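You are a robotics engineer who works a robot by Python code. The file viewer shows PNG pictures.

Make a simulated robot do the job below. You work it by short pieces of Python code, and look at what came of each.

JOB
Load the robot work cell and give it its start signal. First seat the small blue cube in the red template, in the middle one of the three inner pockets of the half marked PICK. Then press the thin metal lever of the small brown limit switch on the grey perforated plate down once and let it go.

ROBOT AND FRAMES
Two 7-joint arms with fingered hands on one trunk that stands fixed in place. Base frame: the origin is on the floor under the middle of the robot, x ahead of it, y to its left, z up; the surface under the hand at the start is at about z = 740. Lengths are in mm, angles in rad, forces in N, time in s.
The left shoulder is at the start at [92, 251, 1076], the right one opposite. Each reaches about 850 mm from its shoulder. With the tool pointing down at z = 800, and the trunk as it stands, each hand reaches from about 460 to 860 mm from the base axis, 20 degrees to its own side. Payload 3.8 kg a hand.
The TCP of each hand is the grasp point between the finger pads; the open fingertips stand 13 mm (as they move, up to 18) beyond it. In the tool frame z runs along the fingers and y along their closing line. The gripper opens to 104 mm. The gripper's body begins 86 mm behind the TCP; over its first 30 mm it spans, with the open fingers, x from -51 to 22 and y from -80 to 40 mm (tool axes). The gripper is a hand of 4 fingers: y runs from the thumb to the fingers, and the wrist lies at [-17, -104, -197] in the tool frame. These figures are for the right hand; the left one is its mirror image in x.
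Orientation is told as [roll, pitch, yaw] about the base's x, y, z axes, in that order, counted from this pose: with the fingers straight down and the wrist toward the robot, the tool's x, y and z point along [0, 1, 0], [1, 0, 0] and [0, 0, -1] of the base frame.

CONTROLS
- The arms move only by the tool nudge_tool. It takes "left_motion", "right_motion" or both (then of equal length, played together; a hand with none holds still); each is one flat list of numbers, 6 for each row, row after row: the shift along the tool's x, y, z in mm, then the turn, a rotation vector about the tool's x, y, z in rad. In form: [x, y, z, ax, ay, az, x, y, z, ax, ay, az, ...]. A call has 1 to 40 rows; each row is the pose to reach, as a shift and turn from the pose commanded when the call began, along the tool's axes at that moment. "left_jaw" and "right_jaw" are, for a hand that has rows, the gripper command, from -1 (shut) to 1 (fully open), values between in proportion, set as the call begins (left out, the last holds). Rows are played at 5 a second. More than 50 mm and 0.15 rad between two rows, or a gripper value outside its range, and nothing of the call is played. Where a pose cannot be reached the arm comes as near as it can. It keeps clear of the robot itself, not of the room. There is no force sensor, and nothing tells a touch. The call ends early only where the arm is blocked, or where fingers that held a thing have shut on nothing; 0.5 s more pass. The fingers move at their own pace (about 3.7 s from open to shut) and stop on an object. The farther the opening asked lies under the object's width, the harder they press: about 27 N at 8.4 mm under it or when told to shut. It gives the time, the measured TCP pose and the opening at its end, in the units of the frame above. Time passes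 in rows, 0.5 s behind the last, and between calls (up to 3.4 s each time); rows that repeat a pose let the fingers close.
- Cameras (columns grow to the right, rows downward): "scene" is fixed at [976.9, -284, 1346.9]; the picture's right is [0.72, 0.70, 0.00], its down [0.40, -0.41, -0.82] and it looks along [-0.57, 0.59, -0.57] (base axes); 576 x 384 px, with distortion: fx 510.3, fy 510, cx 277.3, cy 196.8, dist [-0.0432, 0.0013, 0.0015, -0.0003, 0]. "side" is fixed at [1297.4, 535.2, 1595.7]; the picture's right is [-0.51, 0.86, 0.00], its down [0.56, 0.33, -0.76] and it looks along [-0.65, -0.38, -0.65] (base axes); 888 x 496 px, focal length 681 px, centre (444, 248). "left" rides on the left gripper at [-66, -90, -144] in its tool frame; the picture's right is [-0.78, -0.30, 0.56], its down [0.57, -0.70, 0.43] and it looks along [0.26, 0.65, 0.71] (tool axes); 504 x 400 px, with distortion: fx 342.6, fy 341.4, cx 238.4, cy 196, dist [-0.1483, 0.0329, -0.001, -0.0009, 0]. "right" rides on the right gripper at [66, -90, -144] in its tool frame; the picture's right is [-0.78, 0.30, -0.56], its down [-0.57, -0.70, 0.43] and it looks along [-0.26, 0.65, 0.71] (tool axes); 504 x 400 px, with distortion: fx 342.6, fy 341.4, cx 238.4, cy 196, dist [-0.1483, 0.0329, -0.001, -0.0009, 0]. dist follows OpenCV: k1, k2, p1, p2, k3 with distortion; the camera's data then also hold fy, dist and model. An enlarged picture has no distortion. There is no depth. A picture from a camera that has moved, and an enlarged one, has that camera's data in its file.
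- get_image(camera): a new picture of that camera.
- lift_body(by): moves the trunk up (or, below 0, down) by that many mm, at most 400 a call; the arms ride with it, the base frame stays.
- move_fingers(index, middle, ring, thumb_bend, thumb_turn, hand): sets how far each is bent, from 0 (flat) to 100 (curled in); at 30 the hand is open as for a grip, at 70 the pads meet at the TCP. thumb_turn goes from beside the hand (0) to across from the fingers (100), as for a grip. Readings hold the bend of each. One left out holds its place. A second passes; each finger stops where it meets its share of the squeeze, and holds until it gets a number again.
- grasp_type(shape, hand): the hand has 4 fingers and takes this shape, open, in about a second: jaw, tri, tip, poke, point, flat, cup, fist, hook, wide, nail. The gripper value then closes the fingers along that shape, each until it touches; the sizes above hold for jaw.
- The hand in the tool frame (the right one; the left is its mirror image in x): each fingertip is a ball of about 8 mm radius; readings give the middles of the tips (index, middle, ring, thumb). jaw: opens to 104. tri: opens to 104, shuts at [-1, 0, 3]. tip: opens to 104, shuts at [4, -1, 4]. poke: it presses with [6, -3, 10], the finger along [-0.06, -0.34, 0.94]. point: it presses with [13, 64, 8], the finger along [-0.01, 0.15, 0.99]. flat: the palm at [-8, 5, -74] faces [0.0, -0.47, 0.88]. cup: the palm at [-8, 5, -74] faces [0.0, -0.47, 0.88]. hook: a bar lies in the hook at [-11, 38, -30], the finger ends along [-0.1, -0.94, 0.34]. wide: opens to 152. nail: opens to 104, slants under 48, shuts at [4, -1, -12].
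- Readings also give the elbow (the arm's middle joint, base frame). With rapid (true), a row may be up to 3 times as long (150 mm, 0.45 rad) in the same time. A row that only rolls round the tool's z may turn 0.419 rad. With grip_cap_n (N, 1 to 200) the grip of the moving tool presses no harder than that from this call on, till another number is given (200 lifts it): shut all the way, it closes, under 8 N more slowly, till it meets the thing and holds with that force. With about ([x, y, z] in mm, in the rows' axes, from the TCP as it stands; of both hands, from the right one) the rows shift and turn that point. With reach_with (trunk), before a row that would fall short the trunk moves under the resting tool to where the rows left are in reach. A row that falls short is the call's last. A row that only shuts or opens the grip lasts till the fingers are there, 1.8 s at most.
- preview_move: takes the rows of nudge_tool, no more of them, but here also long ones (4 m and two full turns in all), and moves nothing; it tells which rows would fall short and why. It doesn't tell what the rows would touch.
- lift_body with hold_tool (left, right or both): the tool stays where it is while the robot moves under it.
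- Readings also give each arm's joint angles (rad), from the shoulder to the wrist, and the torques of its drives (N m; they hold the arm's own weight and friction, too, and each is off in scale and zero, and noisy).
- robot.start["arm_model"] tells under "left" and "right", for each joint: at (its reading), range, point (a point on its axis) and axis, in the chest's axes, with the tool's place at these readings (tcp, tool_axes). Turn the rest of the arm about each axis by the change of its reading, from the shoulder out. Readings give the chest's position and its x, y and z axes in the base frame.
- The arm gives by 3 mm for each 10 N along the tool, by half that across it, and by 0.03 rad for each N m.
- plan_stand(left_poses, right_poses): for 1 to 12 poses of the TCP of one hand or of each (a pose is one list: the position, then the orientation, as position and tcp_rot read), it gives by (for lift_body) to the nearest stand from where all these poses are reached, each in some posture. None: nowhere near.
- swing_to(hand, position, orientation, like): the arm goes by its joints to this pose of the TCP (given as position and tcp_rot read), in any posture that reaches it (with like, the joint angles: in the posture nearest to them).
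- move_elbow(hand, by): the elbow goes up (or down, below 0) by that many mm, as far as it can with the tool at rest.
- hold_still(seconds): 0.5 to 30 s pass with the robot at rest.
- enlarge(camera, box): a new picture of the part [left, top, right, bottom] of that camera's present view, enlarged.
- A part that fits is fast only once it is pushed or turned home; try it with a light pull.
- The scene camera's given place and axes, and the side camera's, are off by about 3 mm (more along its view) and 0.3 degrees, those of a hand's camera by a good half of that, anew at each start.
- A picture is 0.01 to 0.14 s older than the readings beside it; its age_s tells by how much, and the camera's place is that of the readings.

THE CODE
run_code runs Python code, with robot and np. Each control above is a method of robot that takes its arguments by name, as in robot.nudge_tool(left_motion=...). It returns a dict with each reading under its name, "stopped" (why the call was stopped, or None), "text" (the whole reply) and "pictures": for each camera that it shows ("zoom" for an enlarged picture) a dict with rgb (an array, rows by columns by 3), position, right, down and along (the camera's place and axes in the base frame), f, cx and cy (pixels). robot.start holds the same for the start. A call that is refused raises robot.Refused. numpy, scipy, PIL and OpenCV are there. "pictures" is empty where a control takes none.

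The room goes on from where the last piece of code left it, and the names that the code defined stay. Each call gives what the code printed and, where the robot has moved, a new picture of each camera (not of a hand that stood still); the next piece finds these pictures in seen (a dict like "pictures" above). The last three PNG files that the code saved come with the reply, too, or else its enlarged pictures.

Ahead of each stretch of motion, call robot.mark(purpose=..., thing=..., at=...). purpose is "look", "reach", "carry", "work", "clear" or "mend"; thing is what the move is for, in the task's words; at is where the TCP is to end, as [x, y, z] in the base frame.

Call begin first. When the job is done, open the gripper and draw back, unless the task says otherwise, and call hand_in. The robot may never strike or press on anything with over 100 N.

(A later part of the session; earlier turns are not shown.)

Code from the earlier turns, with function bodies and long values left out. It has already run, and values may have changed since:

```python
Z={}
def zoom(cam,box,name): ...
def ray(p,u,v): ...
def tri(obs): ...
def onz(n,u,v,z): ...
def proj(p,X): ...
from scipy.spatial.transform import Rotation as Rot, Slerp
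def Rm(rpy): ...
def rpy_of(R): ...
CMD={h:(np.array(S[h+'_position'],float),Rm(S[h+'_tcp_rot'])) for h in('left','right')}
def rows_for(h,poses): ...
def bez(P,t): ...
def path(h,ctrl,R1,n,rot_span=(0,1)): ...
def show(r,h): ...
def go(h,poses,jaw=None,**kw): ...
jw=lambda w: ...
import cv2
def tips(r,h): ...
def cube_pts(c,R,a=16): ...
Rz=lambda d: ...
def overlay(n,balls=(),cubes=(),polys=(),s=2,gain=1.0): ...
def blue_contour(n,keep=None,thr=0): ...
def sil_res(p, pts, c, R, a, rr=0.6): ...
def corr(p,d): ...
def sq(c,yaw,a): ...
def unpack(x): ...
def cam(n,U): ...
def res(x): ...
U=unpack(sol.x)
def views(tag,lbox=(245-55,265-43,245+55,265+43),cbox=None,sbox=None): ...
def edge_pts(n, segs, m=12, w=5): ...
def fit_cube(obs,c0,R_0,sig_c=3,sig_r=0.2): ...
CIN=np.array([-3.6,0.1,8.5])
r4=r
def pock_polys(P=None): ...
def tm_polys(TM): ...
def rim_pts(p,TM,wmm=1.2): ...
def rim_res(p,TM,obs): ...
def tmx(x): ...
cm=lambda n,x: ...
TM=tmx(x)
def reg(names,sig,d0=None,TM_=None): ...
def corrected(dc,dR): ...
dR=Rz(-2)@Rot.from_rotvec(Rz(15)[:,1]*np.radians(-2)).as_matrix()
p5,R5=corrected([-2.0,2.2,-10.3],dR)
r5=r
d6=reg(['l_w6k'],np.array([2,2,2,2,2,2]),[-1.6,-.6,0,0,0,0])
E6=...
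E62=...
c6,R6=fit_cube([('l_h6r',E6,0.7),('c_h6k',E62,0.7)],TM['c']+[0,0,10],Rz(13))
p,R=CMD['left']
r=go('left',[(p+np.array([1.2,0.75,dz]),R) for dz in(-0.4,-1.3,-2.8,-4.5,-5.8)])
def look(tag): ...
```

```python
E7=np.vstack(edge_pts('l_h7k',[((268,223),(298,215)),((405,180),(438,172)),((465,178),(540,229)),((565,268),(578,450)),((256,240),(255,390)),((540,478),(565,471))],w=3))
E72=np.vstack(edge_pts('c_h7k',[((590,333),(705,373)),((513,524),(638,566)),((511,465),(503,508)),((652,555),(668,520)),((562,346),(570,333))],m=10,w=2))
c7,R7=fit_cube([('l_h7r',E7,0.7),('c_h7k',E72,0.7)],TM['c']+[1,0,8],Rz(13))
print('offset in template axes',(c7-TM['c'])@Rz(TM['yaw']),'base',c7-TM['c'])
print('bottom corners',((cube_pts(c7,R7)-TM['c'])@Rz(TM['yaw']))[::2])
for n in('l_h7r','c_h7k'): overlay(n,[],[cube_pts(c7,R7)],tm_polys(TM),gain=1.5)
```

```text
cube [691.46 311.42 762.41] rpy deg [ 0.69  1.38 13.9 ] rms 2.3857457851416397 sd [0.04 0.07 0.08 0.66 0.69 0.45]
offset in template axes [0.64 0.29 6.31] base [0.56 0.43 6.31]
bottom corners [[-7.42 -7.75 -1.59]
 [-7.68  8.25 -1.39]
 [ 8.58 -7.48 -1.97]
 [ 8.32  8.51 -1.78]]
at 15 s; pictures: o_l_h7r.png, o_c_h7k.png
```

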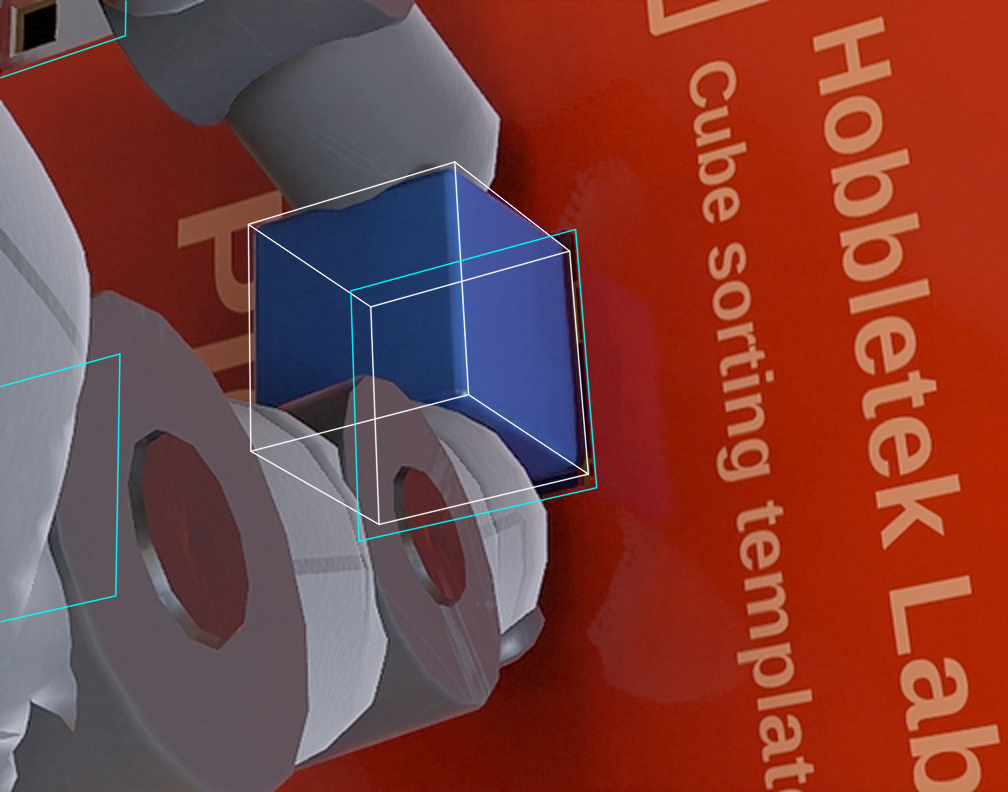

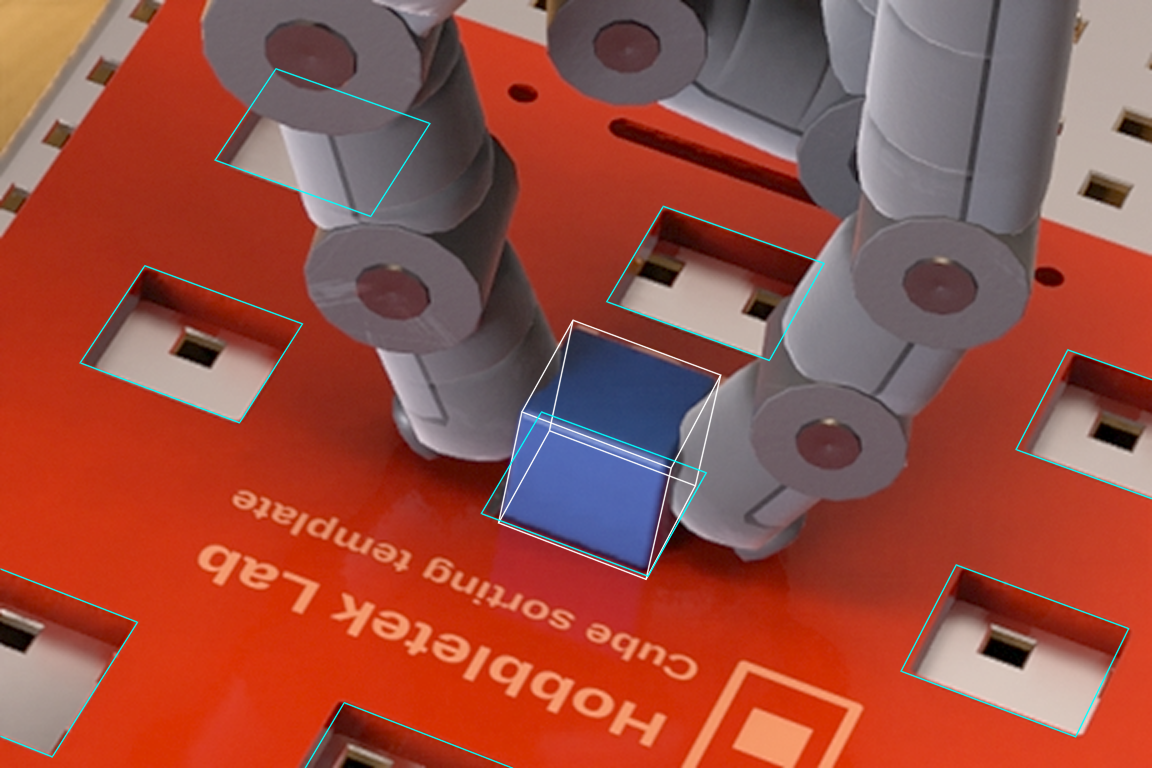

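```python
views('z7',lbox=[266-28,264-22,266+28,264+22],cbox=[402-15,272-10,402+15,272+10],sbox=[520-25,393-14,520+25,393+14])
overlay('l_z7k',gain=2.0);overlay('c_z7k',gain=1.6);overlay('s_z7k',gain=2,s=1)
E7b=np.vstack(edge_pts('l_h7k',[((268,223),(298,215)),((405,180),(438,172)),((465,178),(540,229)),((256,240),(255,390))],w=3))
E72b=np.vstack(edge_pts('c_h7k',[((605,337),(630,345)),((690,366),(705,373)),((511,465),(505,495)),((562,346),(570,333))],m=8,w=2))
c,R=fit_cube([('l_h7r',E7b,0.7),('c_h7k',E72b,0.7)],TM['c']+[1,0,8],R6,sig_r=0.01)
print('bottom corners',((cube_pts(c,R)-TM['c'])@Rz(TM['yaw']))[::2])
# shift of the fingers between the two scene pictures
def shift(a,b,box):
    x0,y0,x1,y1=[v//2 for v in box];A=cv2.resize(Z[a]['rgb'],None,fx=4,fy=4,interpolation=cv2.INTER_CUBIC);B=cv2.resize(Z[b]['rgb'],None,fx=4,fy=4,interpolation=cv2.INTER_CUBIC)
    m=cv2.matchTemplate(B,A[4*y0:4*y1,4*x0:4*x1],cv2.TM_CCOEFF_NORMED);_,v,_,l=cv2.minMaxLoc(m);return (np.array(l)/4-[x0,y0]),round(v,3)
for nm,box in(('thumb',(335,225,420,300)),('index',(775,380,855,450)),('cube',(520,370,650,450))):print(nm,shift('c_h6k','c_h7k',box))
for nm,box in(('cube corner',(440,370,490,415)),('top',(430,175,480,230)),('thumb',(390,460,470,610))):print(nm,shift('l_h6k','l_h7k',box))
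q=proj(Z['c_h6k'],c6)+shift('c_h6k','c_h7k',(775,380,855,450))[0];ql=proj(Z['l_h6r'],c6)
X,e=tri([('c_h7k',*q),('l_h7r',*ql)]);print((X-TM['c'])@Rz(TM['yaw']),e)
```

```text
cube [691.53 311.32 762.27] rpy deg [-1.14  0.71 13.  ] rms 0.4061164043157742 sd [0.03 0.05 0.05 0.36 0.34 0.23]
bottom corners [[-7.4  -7.99 -1.56]
 [-7.41  8.01 -1.88]
 [ 8.6  -7.98 -1.76]
 [ 8.59  8.02 -2.08]]
thumb (array([ 8.  , 14.25]), 0.992)
index (array([ 7.5, 14.5]), 0.993)
cube (array([ 7.75, 14.  ]), 0.997)
cube corner (array([ 0.25, -0.75]), 0.995)
top (array([ 0. , -0.5]), 0.996)
thumb (array([ 0.25, -0.75]), 0.994)
[0.68 0.25 6.13] [0.03 0.03]
at 15 s; pictures: o_l_z7k.png, o_c_z7k.png, o_s_z7k.png
```

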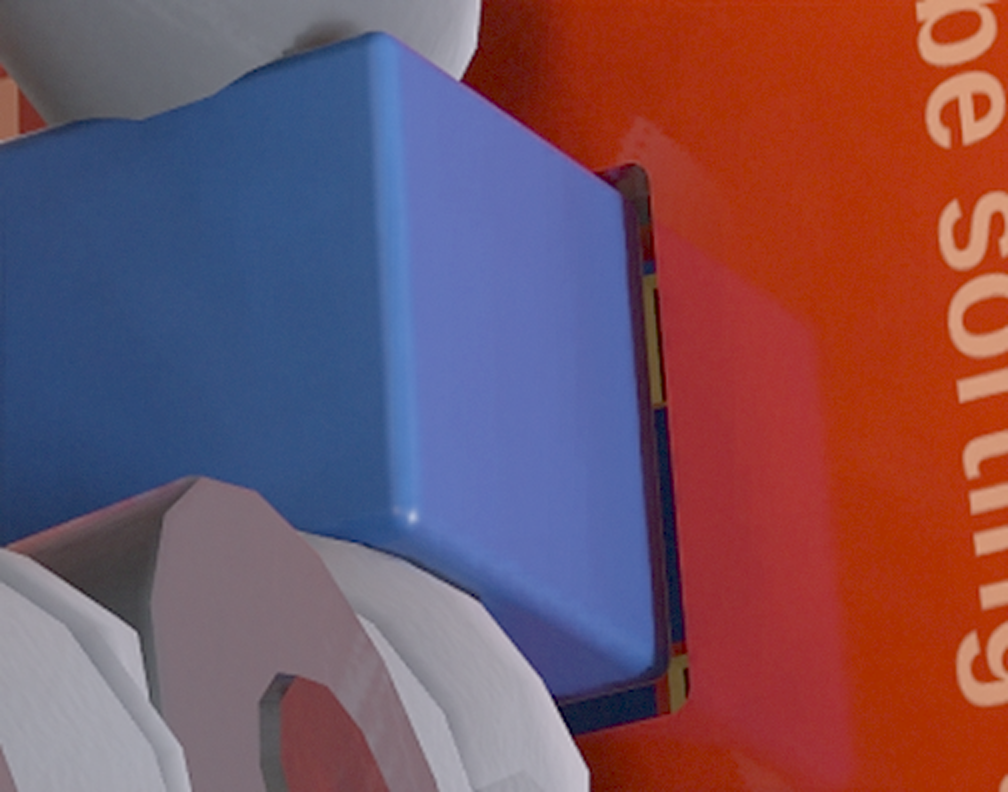

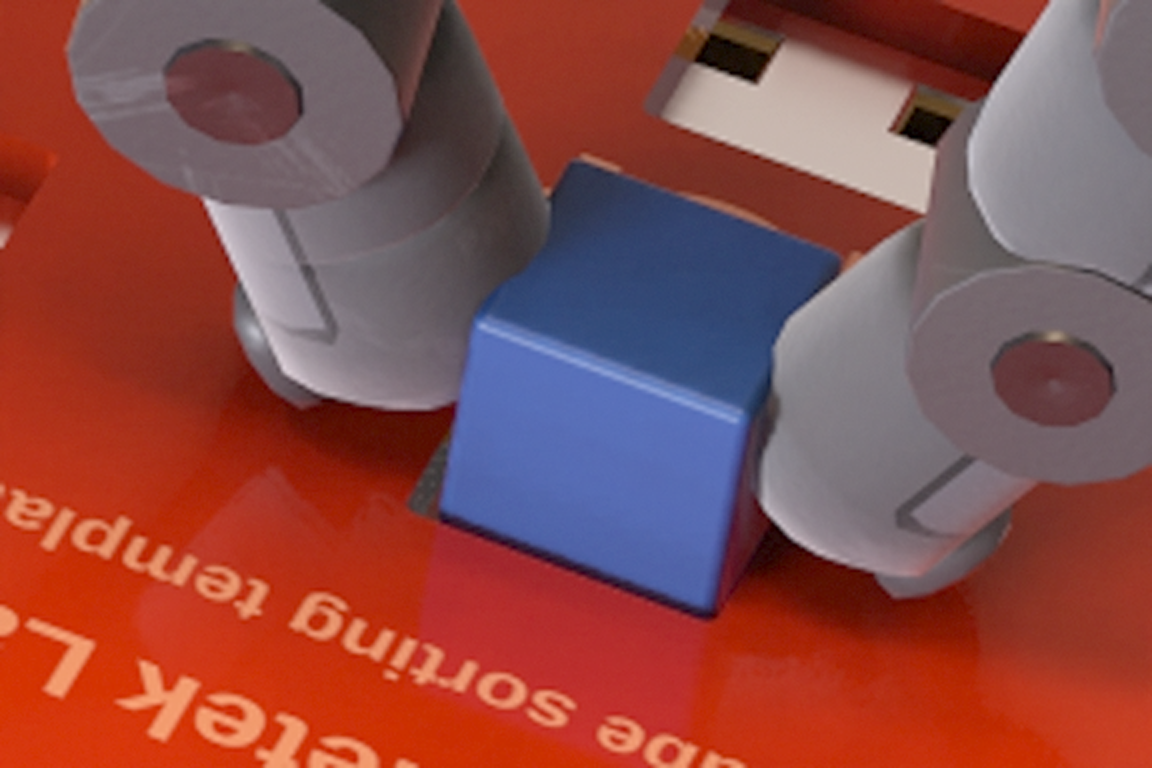

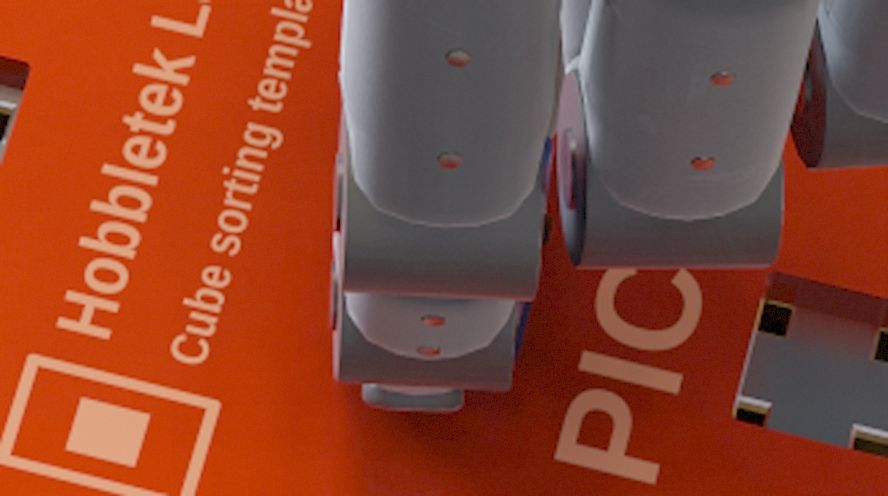

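```python
def mirror(P): P=np.array(P,float).copy();P[...,2]=2*TM['c'][2]-P[...,2];return P
d7=reg(['l_wkh7'],np.array([2,2,2,2,2,2]),[-1.6,-.6,0,0,0,0]);Z['l_z7r']=corr(Z['l_z7k'],d7)
c7,R7=c,R
for n in('l_z7r','c_z7k'):
    q=dict(Z[n]);b=cv2.GaussianBlur(q['rgb'][...,2].astype(float),(0,0),1);lo,hi=(0,40) if n[0]=='l' else (0,70)
    q['rgb']=np.repeat(np.clip((b-lo)/(hi-lo)*200,0,200)[...,None],3,2).astype(np.uint8);Z[n+'b']=q
    C=cube_pts(c7,R7);overlay(n+'b',[],[],[mirror(C[[1,5,4,0]]),C[[1,5,4,0]]],gain=1.2)
P=tm_polys(TM)[7]
overlay('c_pk',polys=[P,P-[0,0,4.5]],gain=1.4)
```

```text
[-2.57 -2.26  1.13 -3.6   8.33 -7.11] {'l_wkh7': (84, 0.25)}
at 15 s; pictures: o_l_z7rb.png, o_c_z7kb.png, o_c_pk.png
```

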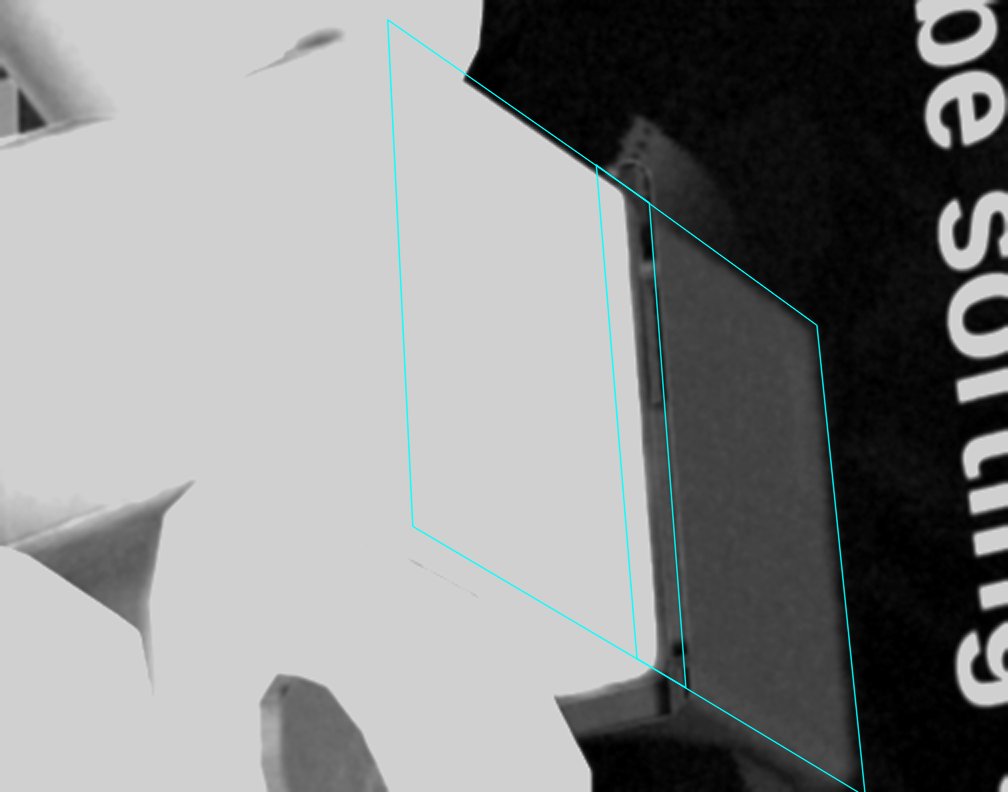

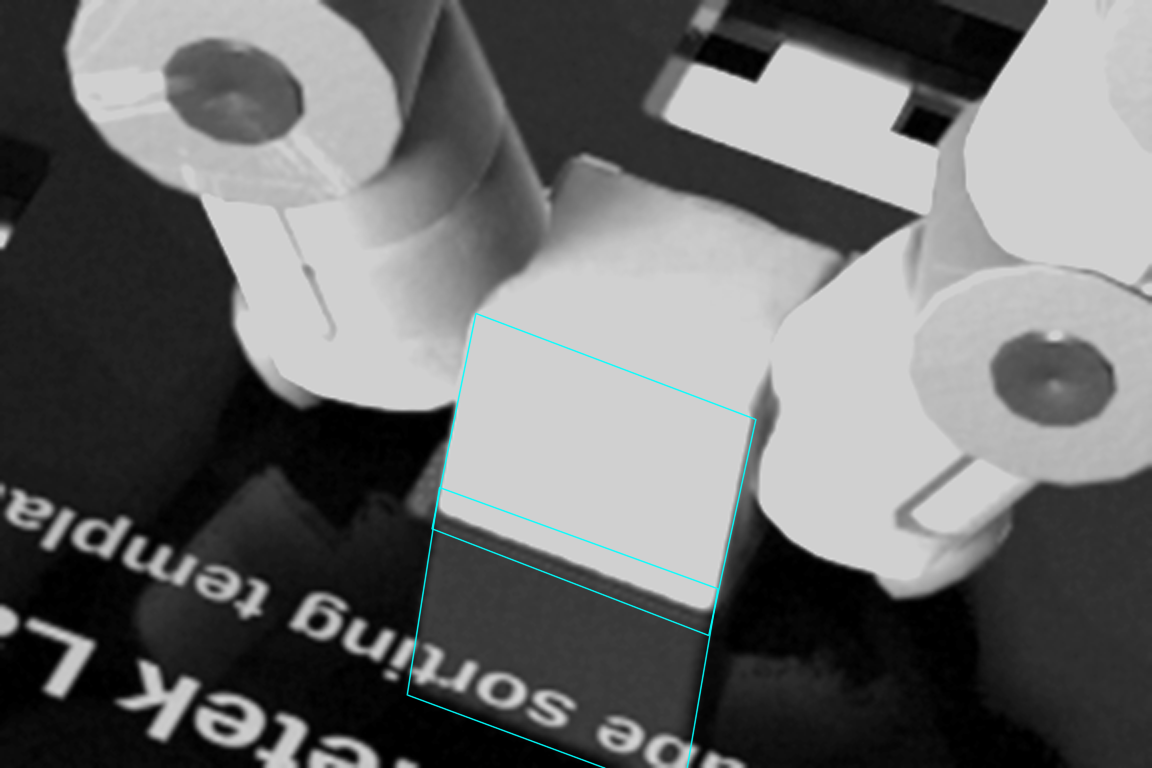

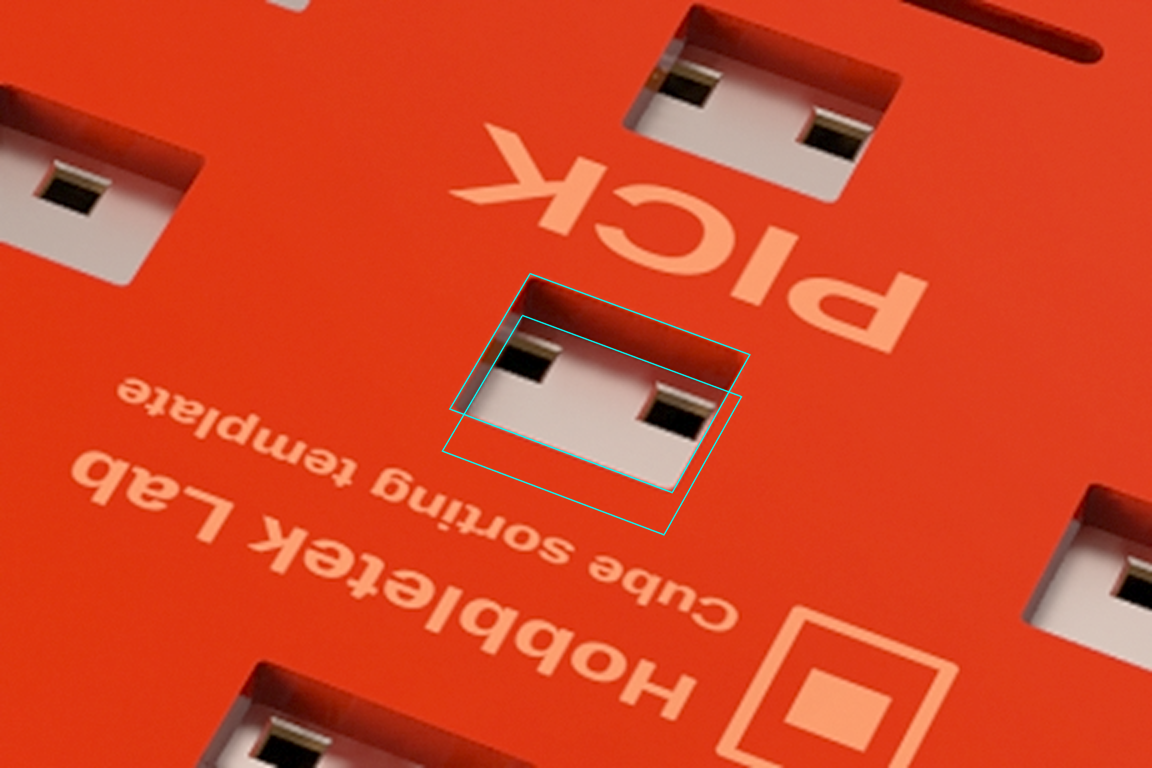

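```python
p,R=CMD['left']
robot.mark(purpose='clear',thing='small blue cube',at=(p+[-0.4,0,0]).round(1).tolist())
r=go('left',[(p+np.array([-0.4,-0.1,0]),R)]*3,jaw=jw(30));r8=r
views('z8',lbox=[262-45,264-35,262+45,264+35],cbox=[402-21,272-14,402+21,272+14])
Cs=cube_pts(TM['c']+[0,0,3.5],Rz(TM['yaw']))
overlay('l_z8k',gain=1.8);overlay('c_z8k',[],[],[Cs[[1,3,7,5]]],gain=1.5)
```

```text
t 17.2 stopped None
  position [689.2, 316.9, 770.3]
  tcp_rot [-0.012, -0.031, 0.546]
  grip_width 33.7
  shape tip
  bend [59.0, 93.0, 95.0, 57.0, 100.0]
  fingertips [[-9.2, 21.7, 4.3], [10.6, -3.7, -45.6], [30.1, -7.1, -53.5], [-0.3, -25.2, 3.3]]
  joint angles [1.028, 0.55, -0.696, 1.464, 0.304, -1.494, 1.021]
  joint torques [13.68, 1.72, 5.53, 4.42, -0.16, 0.22, -0.11]
  elbow [319.2, 403.9, 905.0]
  chest [78.1, 0.8, 1078.6]
  cmd [687.45 316.8  767.45] [-0.0111, -0.0331, 0.55]
at 17 s; pictures: scene, left, side, o_l_z8k.png, o_c_z8k.png
```

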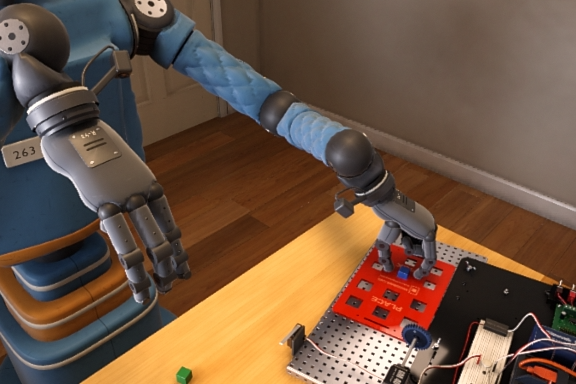

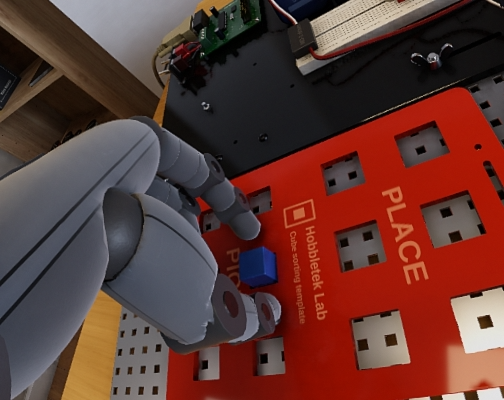

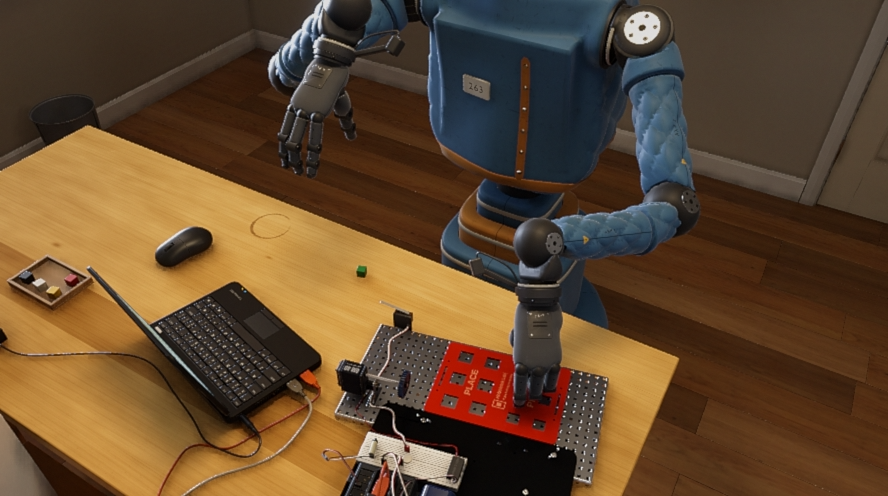

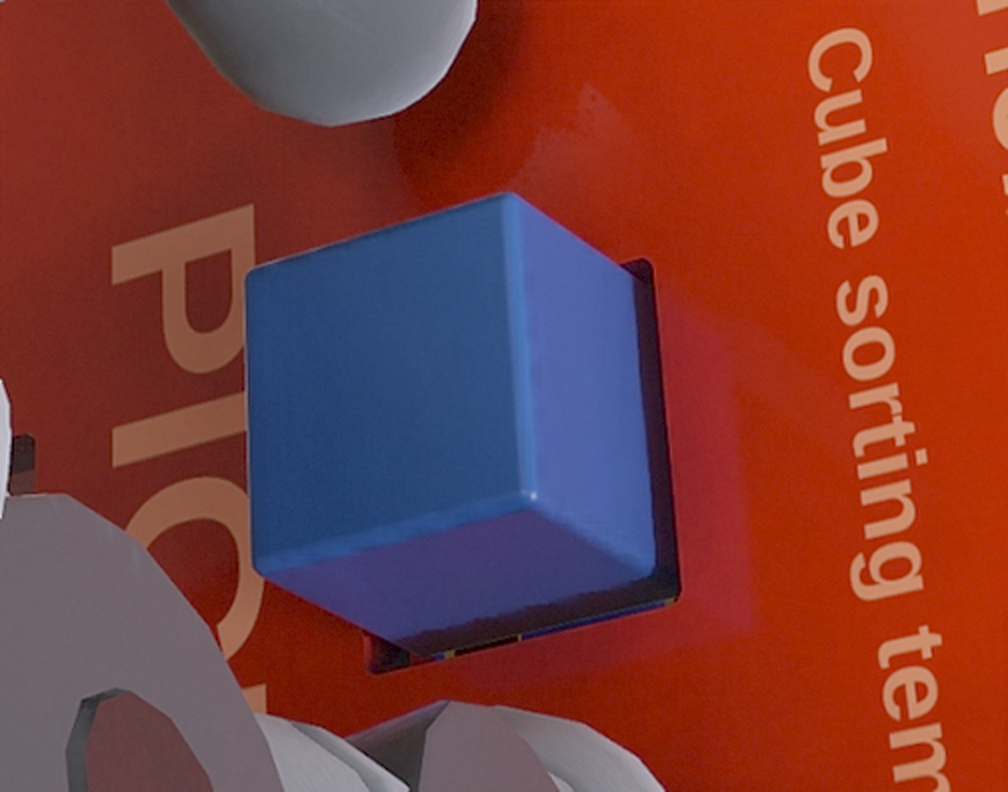

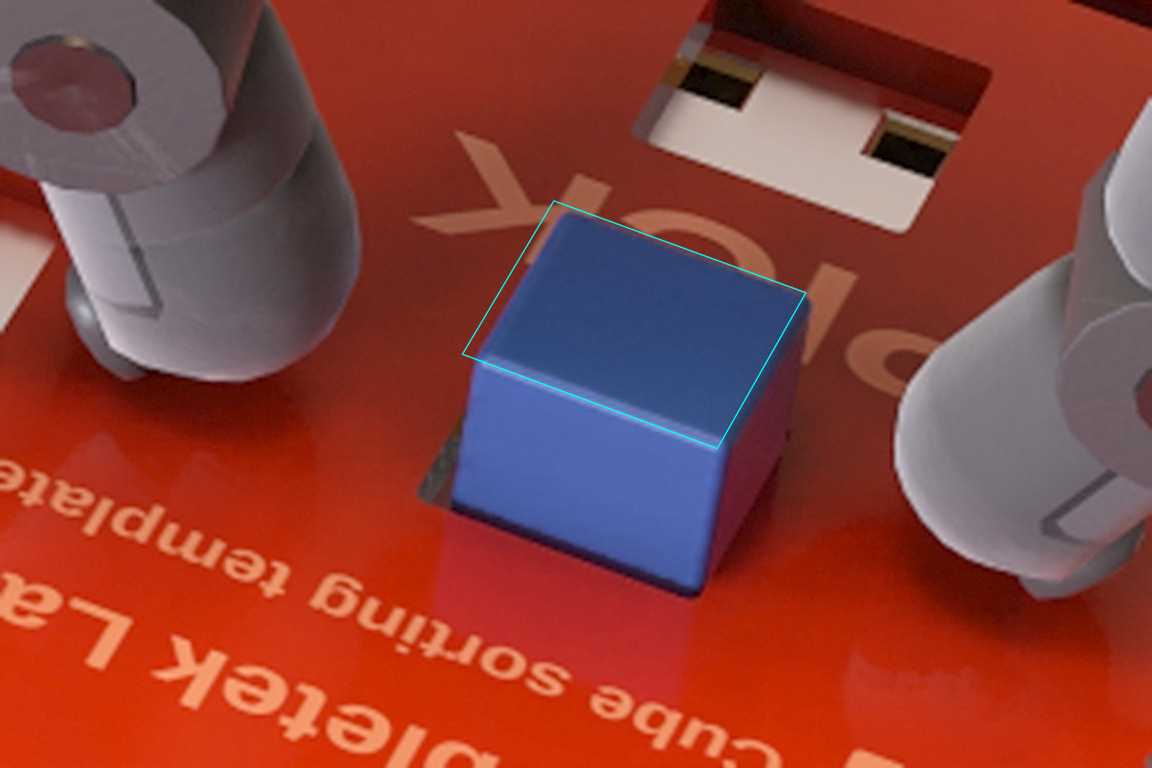

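```python
for c_ in('side','scene','left'):Z['0'+c_]=robot.start['pictures'][c_]
print('gear top',tri([('0side',407,372),('0scene',416,324)]),'motor',tri([('0side',350,366),('0scene',399,368)]))
lh,lt=U['lh'],U['lt'];ld=(lt-lh)*[1,1,0];ld/=np.linalg.norm(ld)
IDX=np.array([-9.3,22.8,3.9])
Rs=Rm([0,0,np.radians(-3)])
bh=lh+ld*39;bh[2]=812
ps=bh-Rs@IDX;print(bh,ps)
p,R=CMD['left']
pp=path('left',[p+[0,0,125],ps+[0,15,55],ps],Rs,17,(0.12,0.92))
print(np.array([q for q,_ in pp]))
print(robot.preview_move(left_motion=rows_for('left',pp+[(ps-[0,0,24],Rs)]))['text'])
```

```text
gear top (array([787.67, 173.24, 826.84]), array([1.73, 1.73])) motor (array([814.59,  96.24, 826.89]), array([3.05, 3.05]))
[663.54  52.59 812.  ] [641.26  63.07 815.9 ]
[[687.44 316.75 770.64]
 [687.29 316.   779.64]
 [686.69 312.9  793.36]
 [685.2  305.15 809.92]
 [682.5  291.12 826.44]
 [678.68 271.17 840.27]
 [674.08 247.02 850.3 ]
 [669.04 220.47 856.51]
 [663.86 192.96 859.3 ]
 [658.78 165.69 859.1 ]
 [654.   139.7  856.27]
 [649.71 116.   851.17]
 [646.12  95.58 844.14]
 [643.44  79.54 835.6 ]
 [641.85  68.96 826.47]
 [641.3   64.13 818.9 ]
 [641.26  63.07 815.9 ]]
every row is in reach
left fingertips at the last pose, as now bent (base frame): [[663.0, 51.0, 789.0], [638.0, 72.0, 839.0], [636.0, 92.0, 847.0], [616.0, 63.0, 790.0]]
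at 17 s; pictures: scene, side
```

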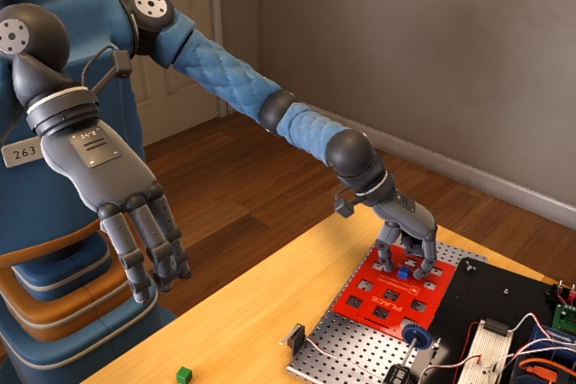

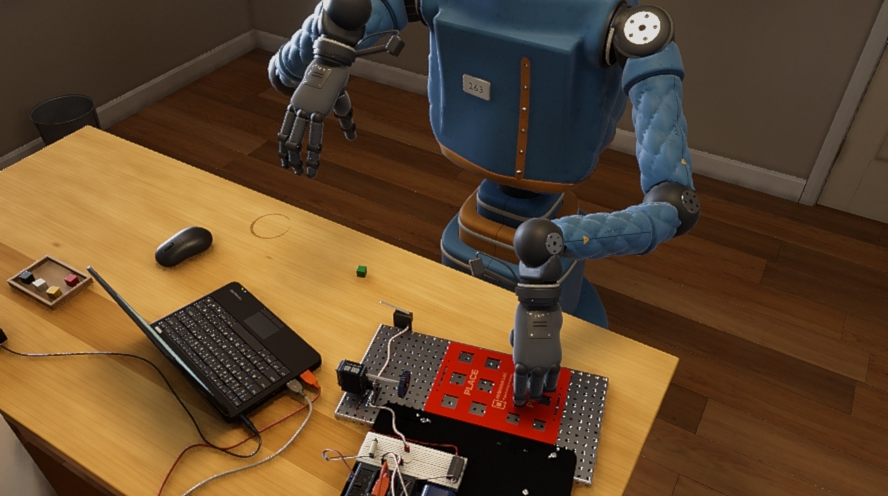

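```python
ps=ps+[0,1.2,0]
pp=path('left',[p+[0,0,125],ps+[0,15,55],ps],Rs,17,(0.12,0.92))
robot.mark(purpose='reach',thing='thin metal lever of the limit switch',at=ps.round(1).tolist())
r=go('left',pp);r9=r
T9=tips(r9,'left');print(T9)
lw=np.cross(ld,[0,0,1])
def lever_poly(ang=None):
    L=np.linalg.norm(lt-lh);e=lt-lh if ang is None else L*(ld*np.cos(np.radians(ang))+np.array([0,0,np.sin(np.radians(ang))]))
    return np.array([lh+2.3*lw,lh+e+2.3*lw,lh+e-2.3*lw,lh-2.3*lw])
SB=dict(lbox=[250-63,240-50,250+63,240+50],cbox=[292-36,335-24,292+36,335+24],sbox=[395-45,303-25,395+45,303+25])
for n in views('w9',**SB):overlay(n,[T9[0]],[],[lever_poly()],gain=1.4,s=2 if n[0]!='s' else 1)
```

```text
t 21.4 stopped None
  position [642.8, 61.4, 817.4]
  tcp_rot [0.003, -0.008, -0.051]
  grip_width 31.0
  shape tip
  bend [59.0, 93.0, 95.0, 59.0, 100.0]
  fingertips [[-9.2, 21.7, 4.3], [10.6, -3.7, -45.6], [30.1, -7.1, -53.5], [-0.2, -24.2, 2.8]]
  joint angles [1.152, 0.237, -0.89, 1.6, 0.401, -1.588, 0.827]
  joint torques [15.55, -1.47, 7.05, 4.67, -0.42, 0.54, -0.04]
  elbow [363.8, 305.0, 906.1]
  chest [77.5, 0.2, 1078.6]
  cmd [641.26  64.27 815.9 ] [-0.0, 0.0, -0.0524]
[[664.04  51.12 813.25]
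 [639.27  72.06 863.  ]
 [636.81  91.68 870.93]
 [618.64  62.44 814.41]]
at 21 s; pictures: scene, left, side, o_l_w9k.png, o_c_w9k.png, o_s_w9k.png
```

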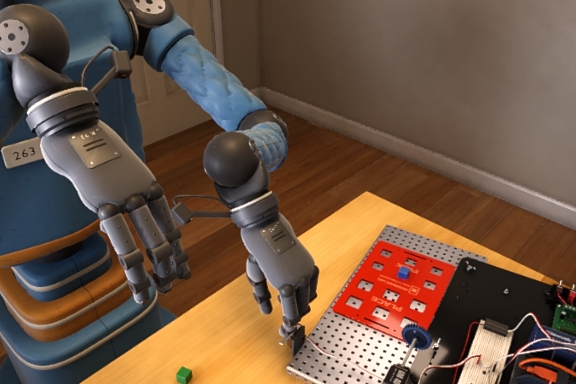

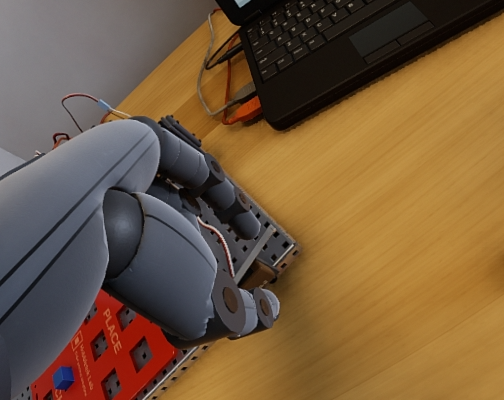

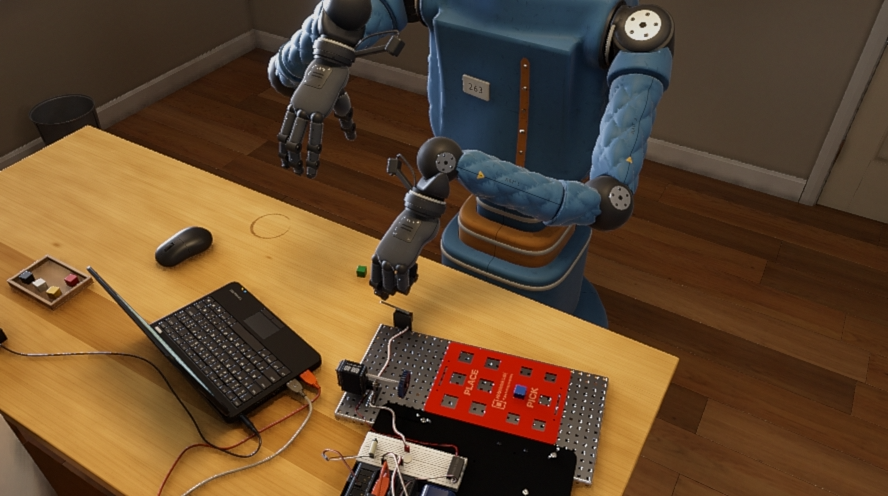

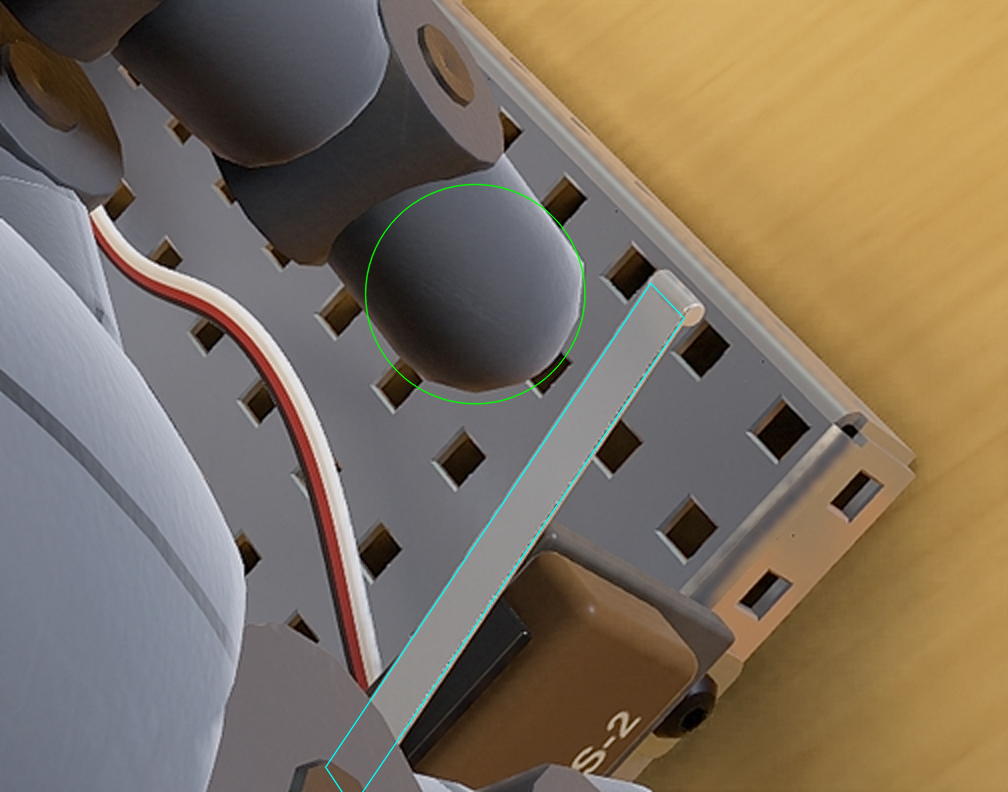

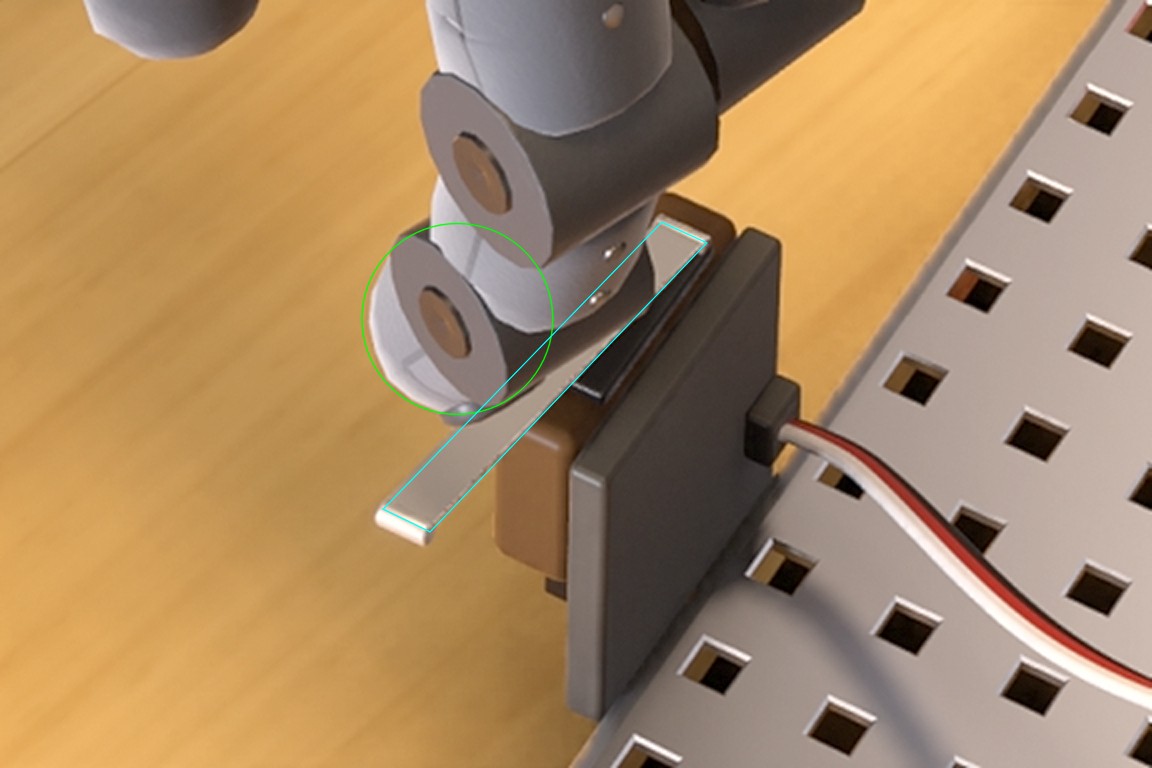

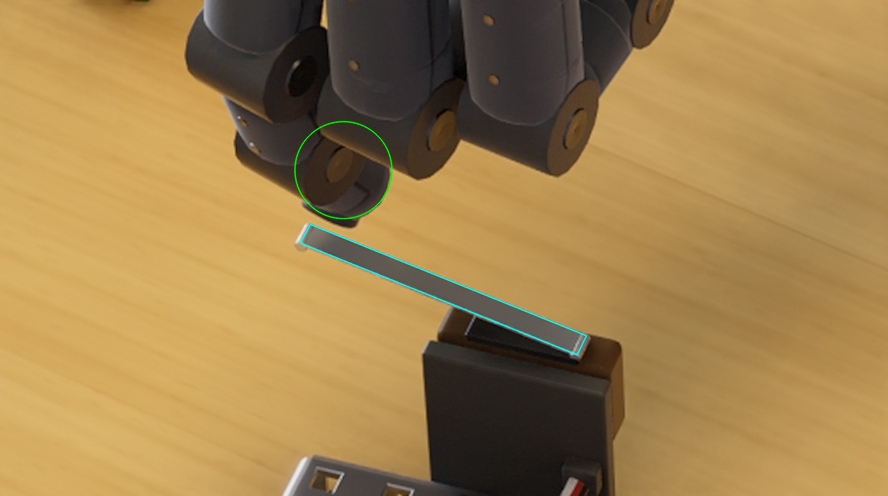

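```python
p,R=CMD['left'];pd_=p+[-0.7,0.5,-21.5]
robot.mark(purpose='work',thing='thin metal lever of the limit switch',at=pd_.round(1).tolist())
r=go('left',[(p+np.array([-0.7,0.5,dz]),R) for dz in(-3,-8,-12,-15.5,-18.5,-20.5,-21.5)]);r10=r
T10=tips(r10,'left');print(T10)
for n in views('w10',**SB):overlay(n,[T10[0]],[],[lever_poly(0)],gain=1.4,s=2 if n[0]!='s' else 1)
```

```text
t 23.2 stopped None
  position [642.8, 63.0, 800.1]
  tcp_rot [0.001, -0.012, -0.05]
  grip_width 28.6
  shape tip
  bend [60.0, 93.0, 95.0, 59.0, 100.0]
  fingertips [[-9.2, 21.7, 3.8], [10.6, -3.7, -45.6], [30.1, -7.1, -53.5], [-0.2, -24.2, 2.8]]
  joint angles [1.115, 0.246, -0.902, 1.595, 0.375, -1.545, 0.834]
  joint torques [12.41, -1.24, 5.36, 3.61, -0.1, 0.12, -0.1]
  elbow [360.5, 304.3, 897.7]
  chest [76.8, 0.6, 1079.8]
  cmd [640.56  64.77 794.4 ] [-0.0, 0.0, -0.0524]
[[664.06  52.73 796.55]
 [639.09  73.75 845.66]
 [636.57  93.4  853.54]
 [618.66  64.01 797.01]]
at 23 s; pictures: scene, left, side, o_l_w10k.png, o_c_w10k.png, o_s_w10k.png
```

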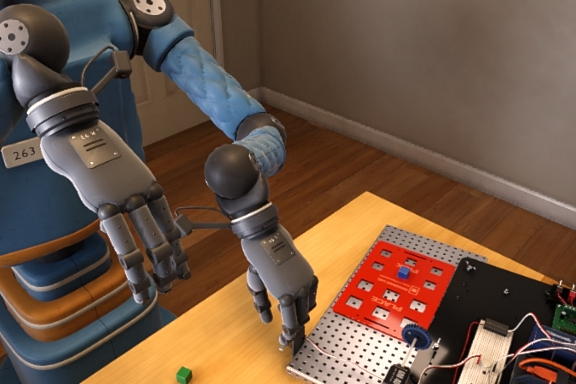

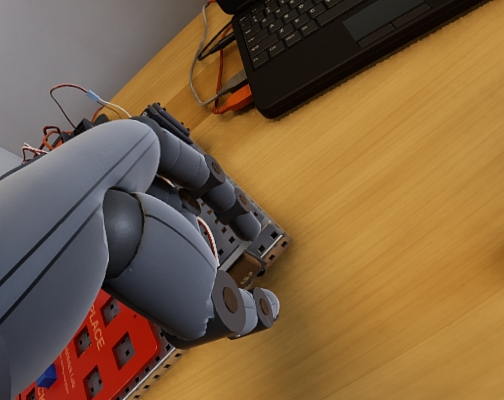

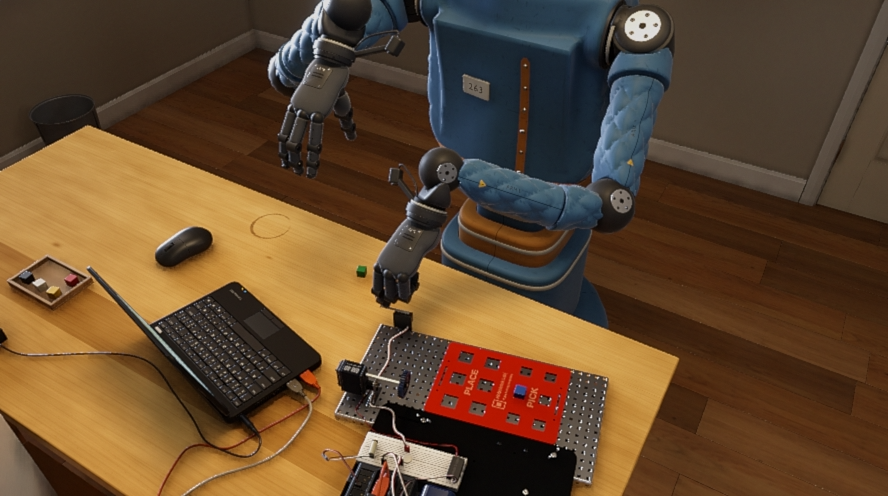

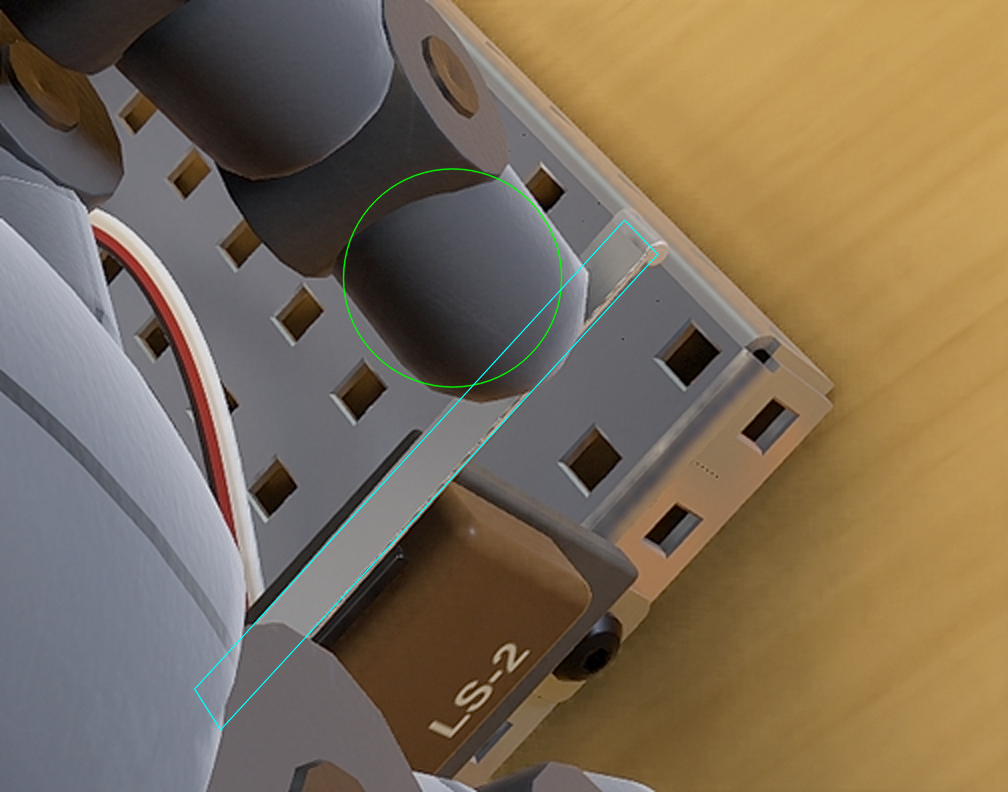

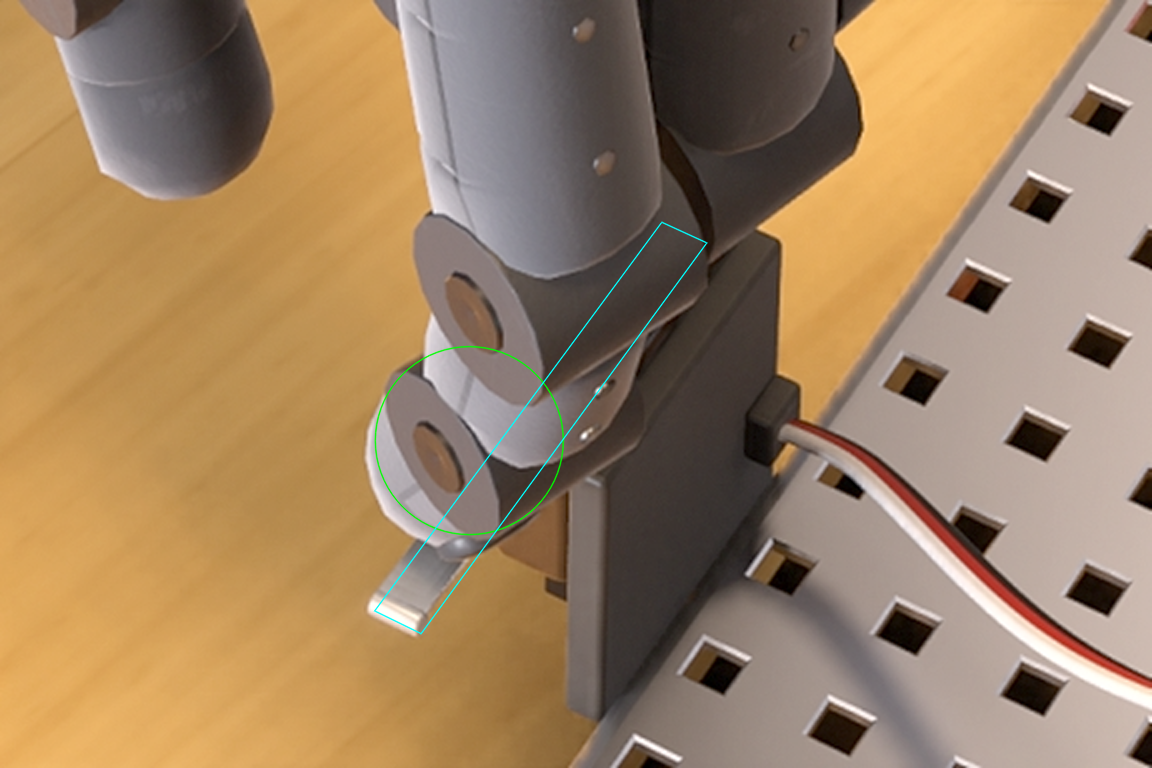

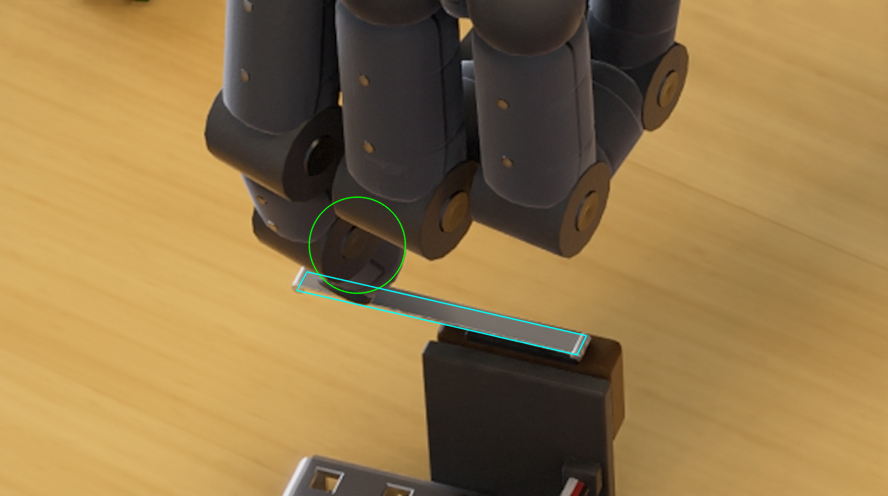

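```python
p,R=CMD['left']
r=go('left',[(p+np.array([0.3,0,-1.2]),R),(p+np.array([0.5,0,-2]),R)]);r11=r
T11=tips(r11,'left');print(T11)
for n in views('w11',**SB):overlay(n,[],[],[lever_poly(0)],gain=1.4,s=2 if n[0]!='s' else 1)
print('lever tip shift px',shift('c_w10k','c_w11k',(355,580,440,645)),shift('s_w10k','s_w11k',(570,524,612,600)))
```

```text
t 25.2 stopped None
  position [643.0, 63.0, 799.9]
  tcp_rot [-0.002, -0.015, -0.049]
  grip_width 28.6
  shape tip
  bend [60.0, 93.0, 95.0, 59.0, 100.0]
  fingertips [[-9.2, 21.7, 3.8], [10.6, -3.7, -45.6], [30.1, -7.1, -53.5], [-0.2, -24.2, 2.8]]
  joint angles [1.114, 0.246, -0.901, 1.595, 0.372, -1.539, 0.834]
  joint torques [10.31, -1.46, 4.18, 2.85, 0.07, 0.0, -0.12]
  elbow [357.5, 305.5, 895.0]
  chest [76.3, 0.6, 1079.9]
  cmd [641.06  64.77 792.4 ] [-0.0, 0.0, -0.0524]
[[664.28  52.74 796.44]
 [639.15  73.89 845.42]
 [636.59  93.56 853.23]
 [618.86  63.98 796.74]]
lever tip shift px (array([0., 0.]), 0.997) (array([0., 0.]), 0.996)
at 25 s; pictures: scene, side, o_l_w11k.png, o_c_w11k.png, o_s_w11k.png
```

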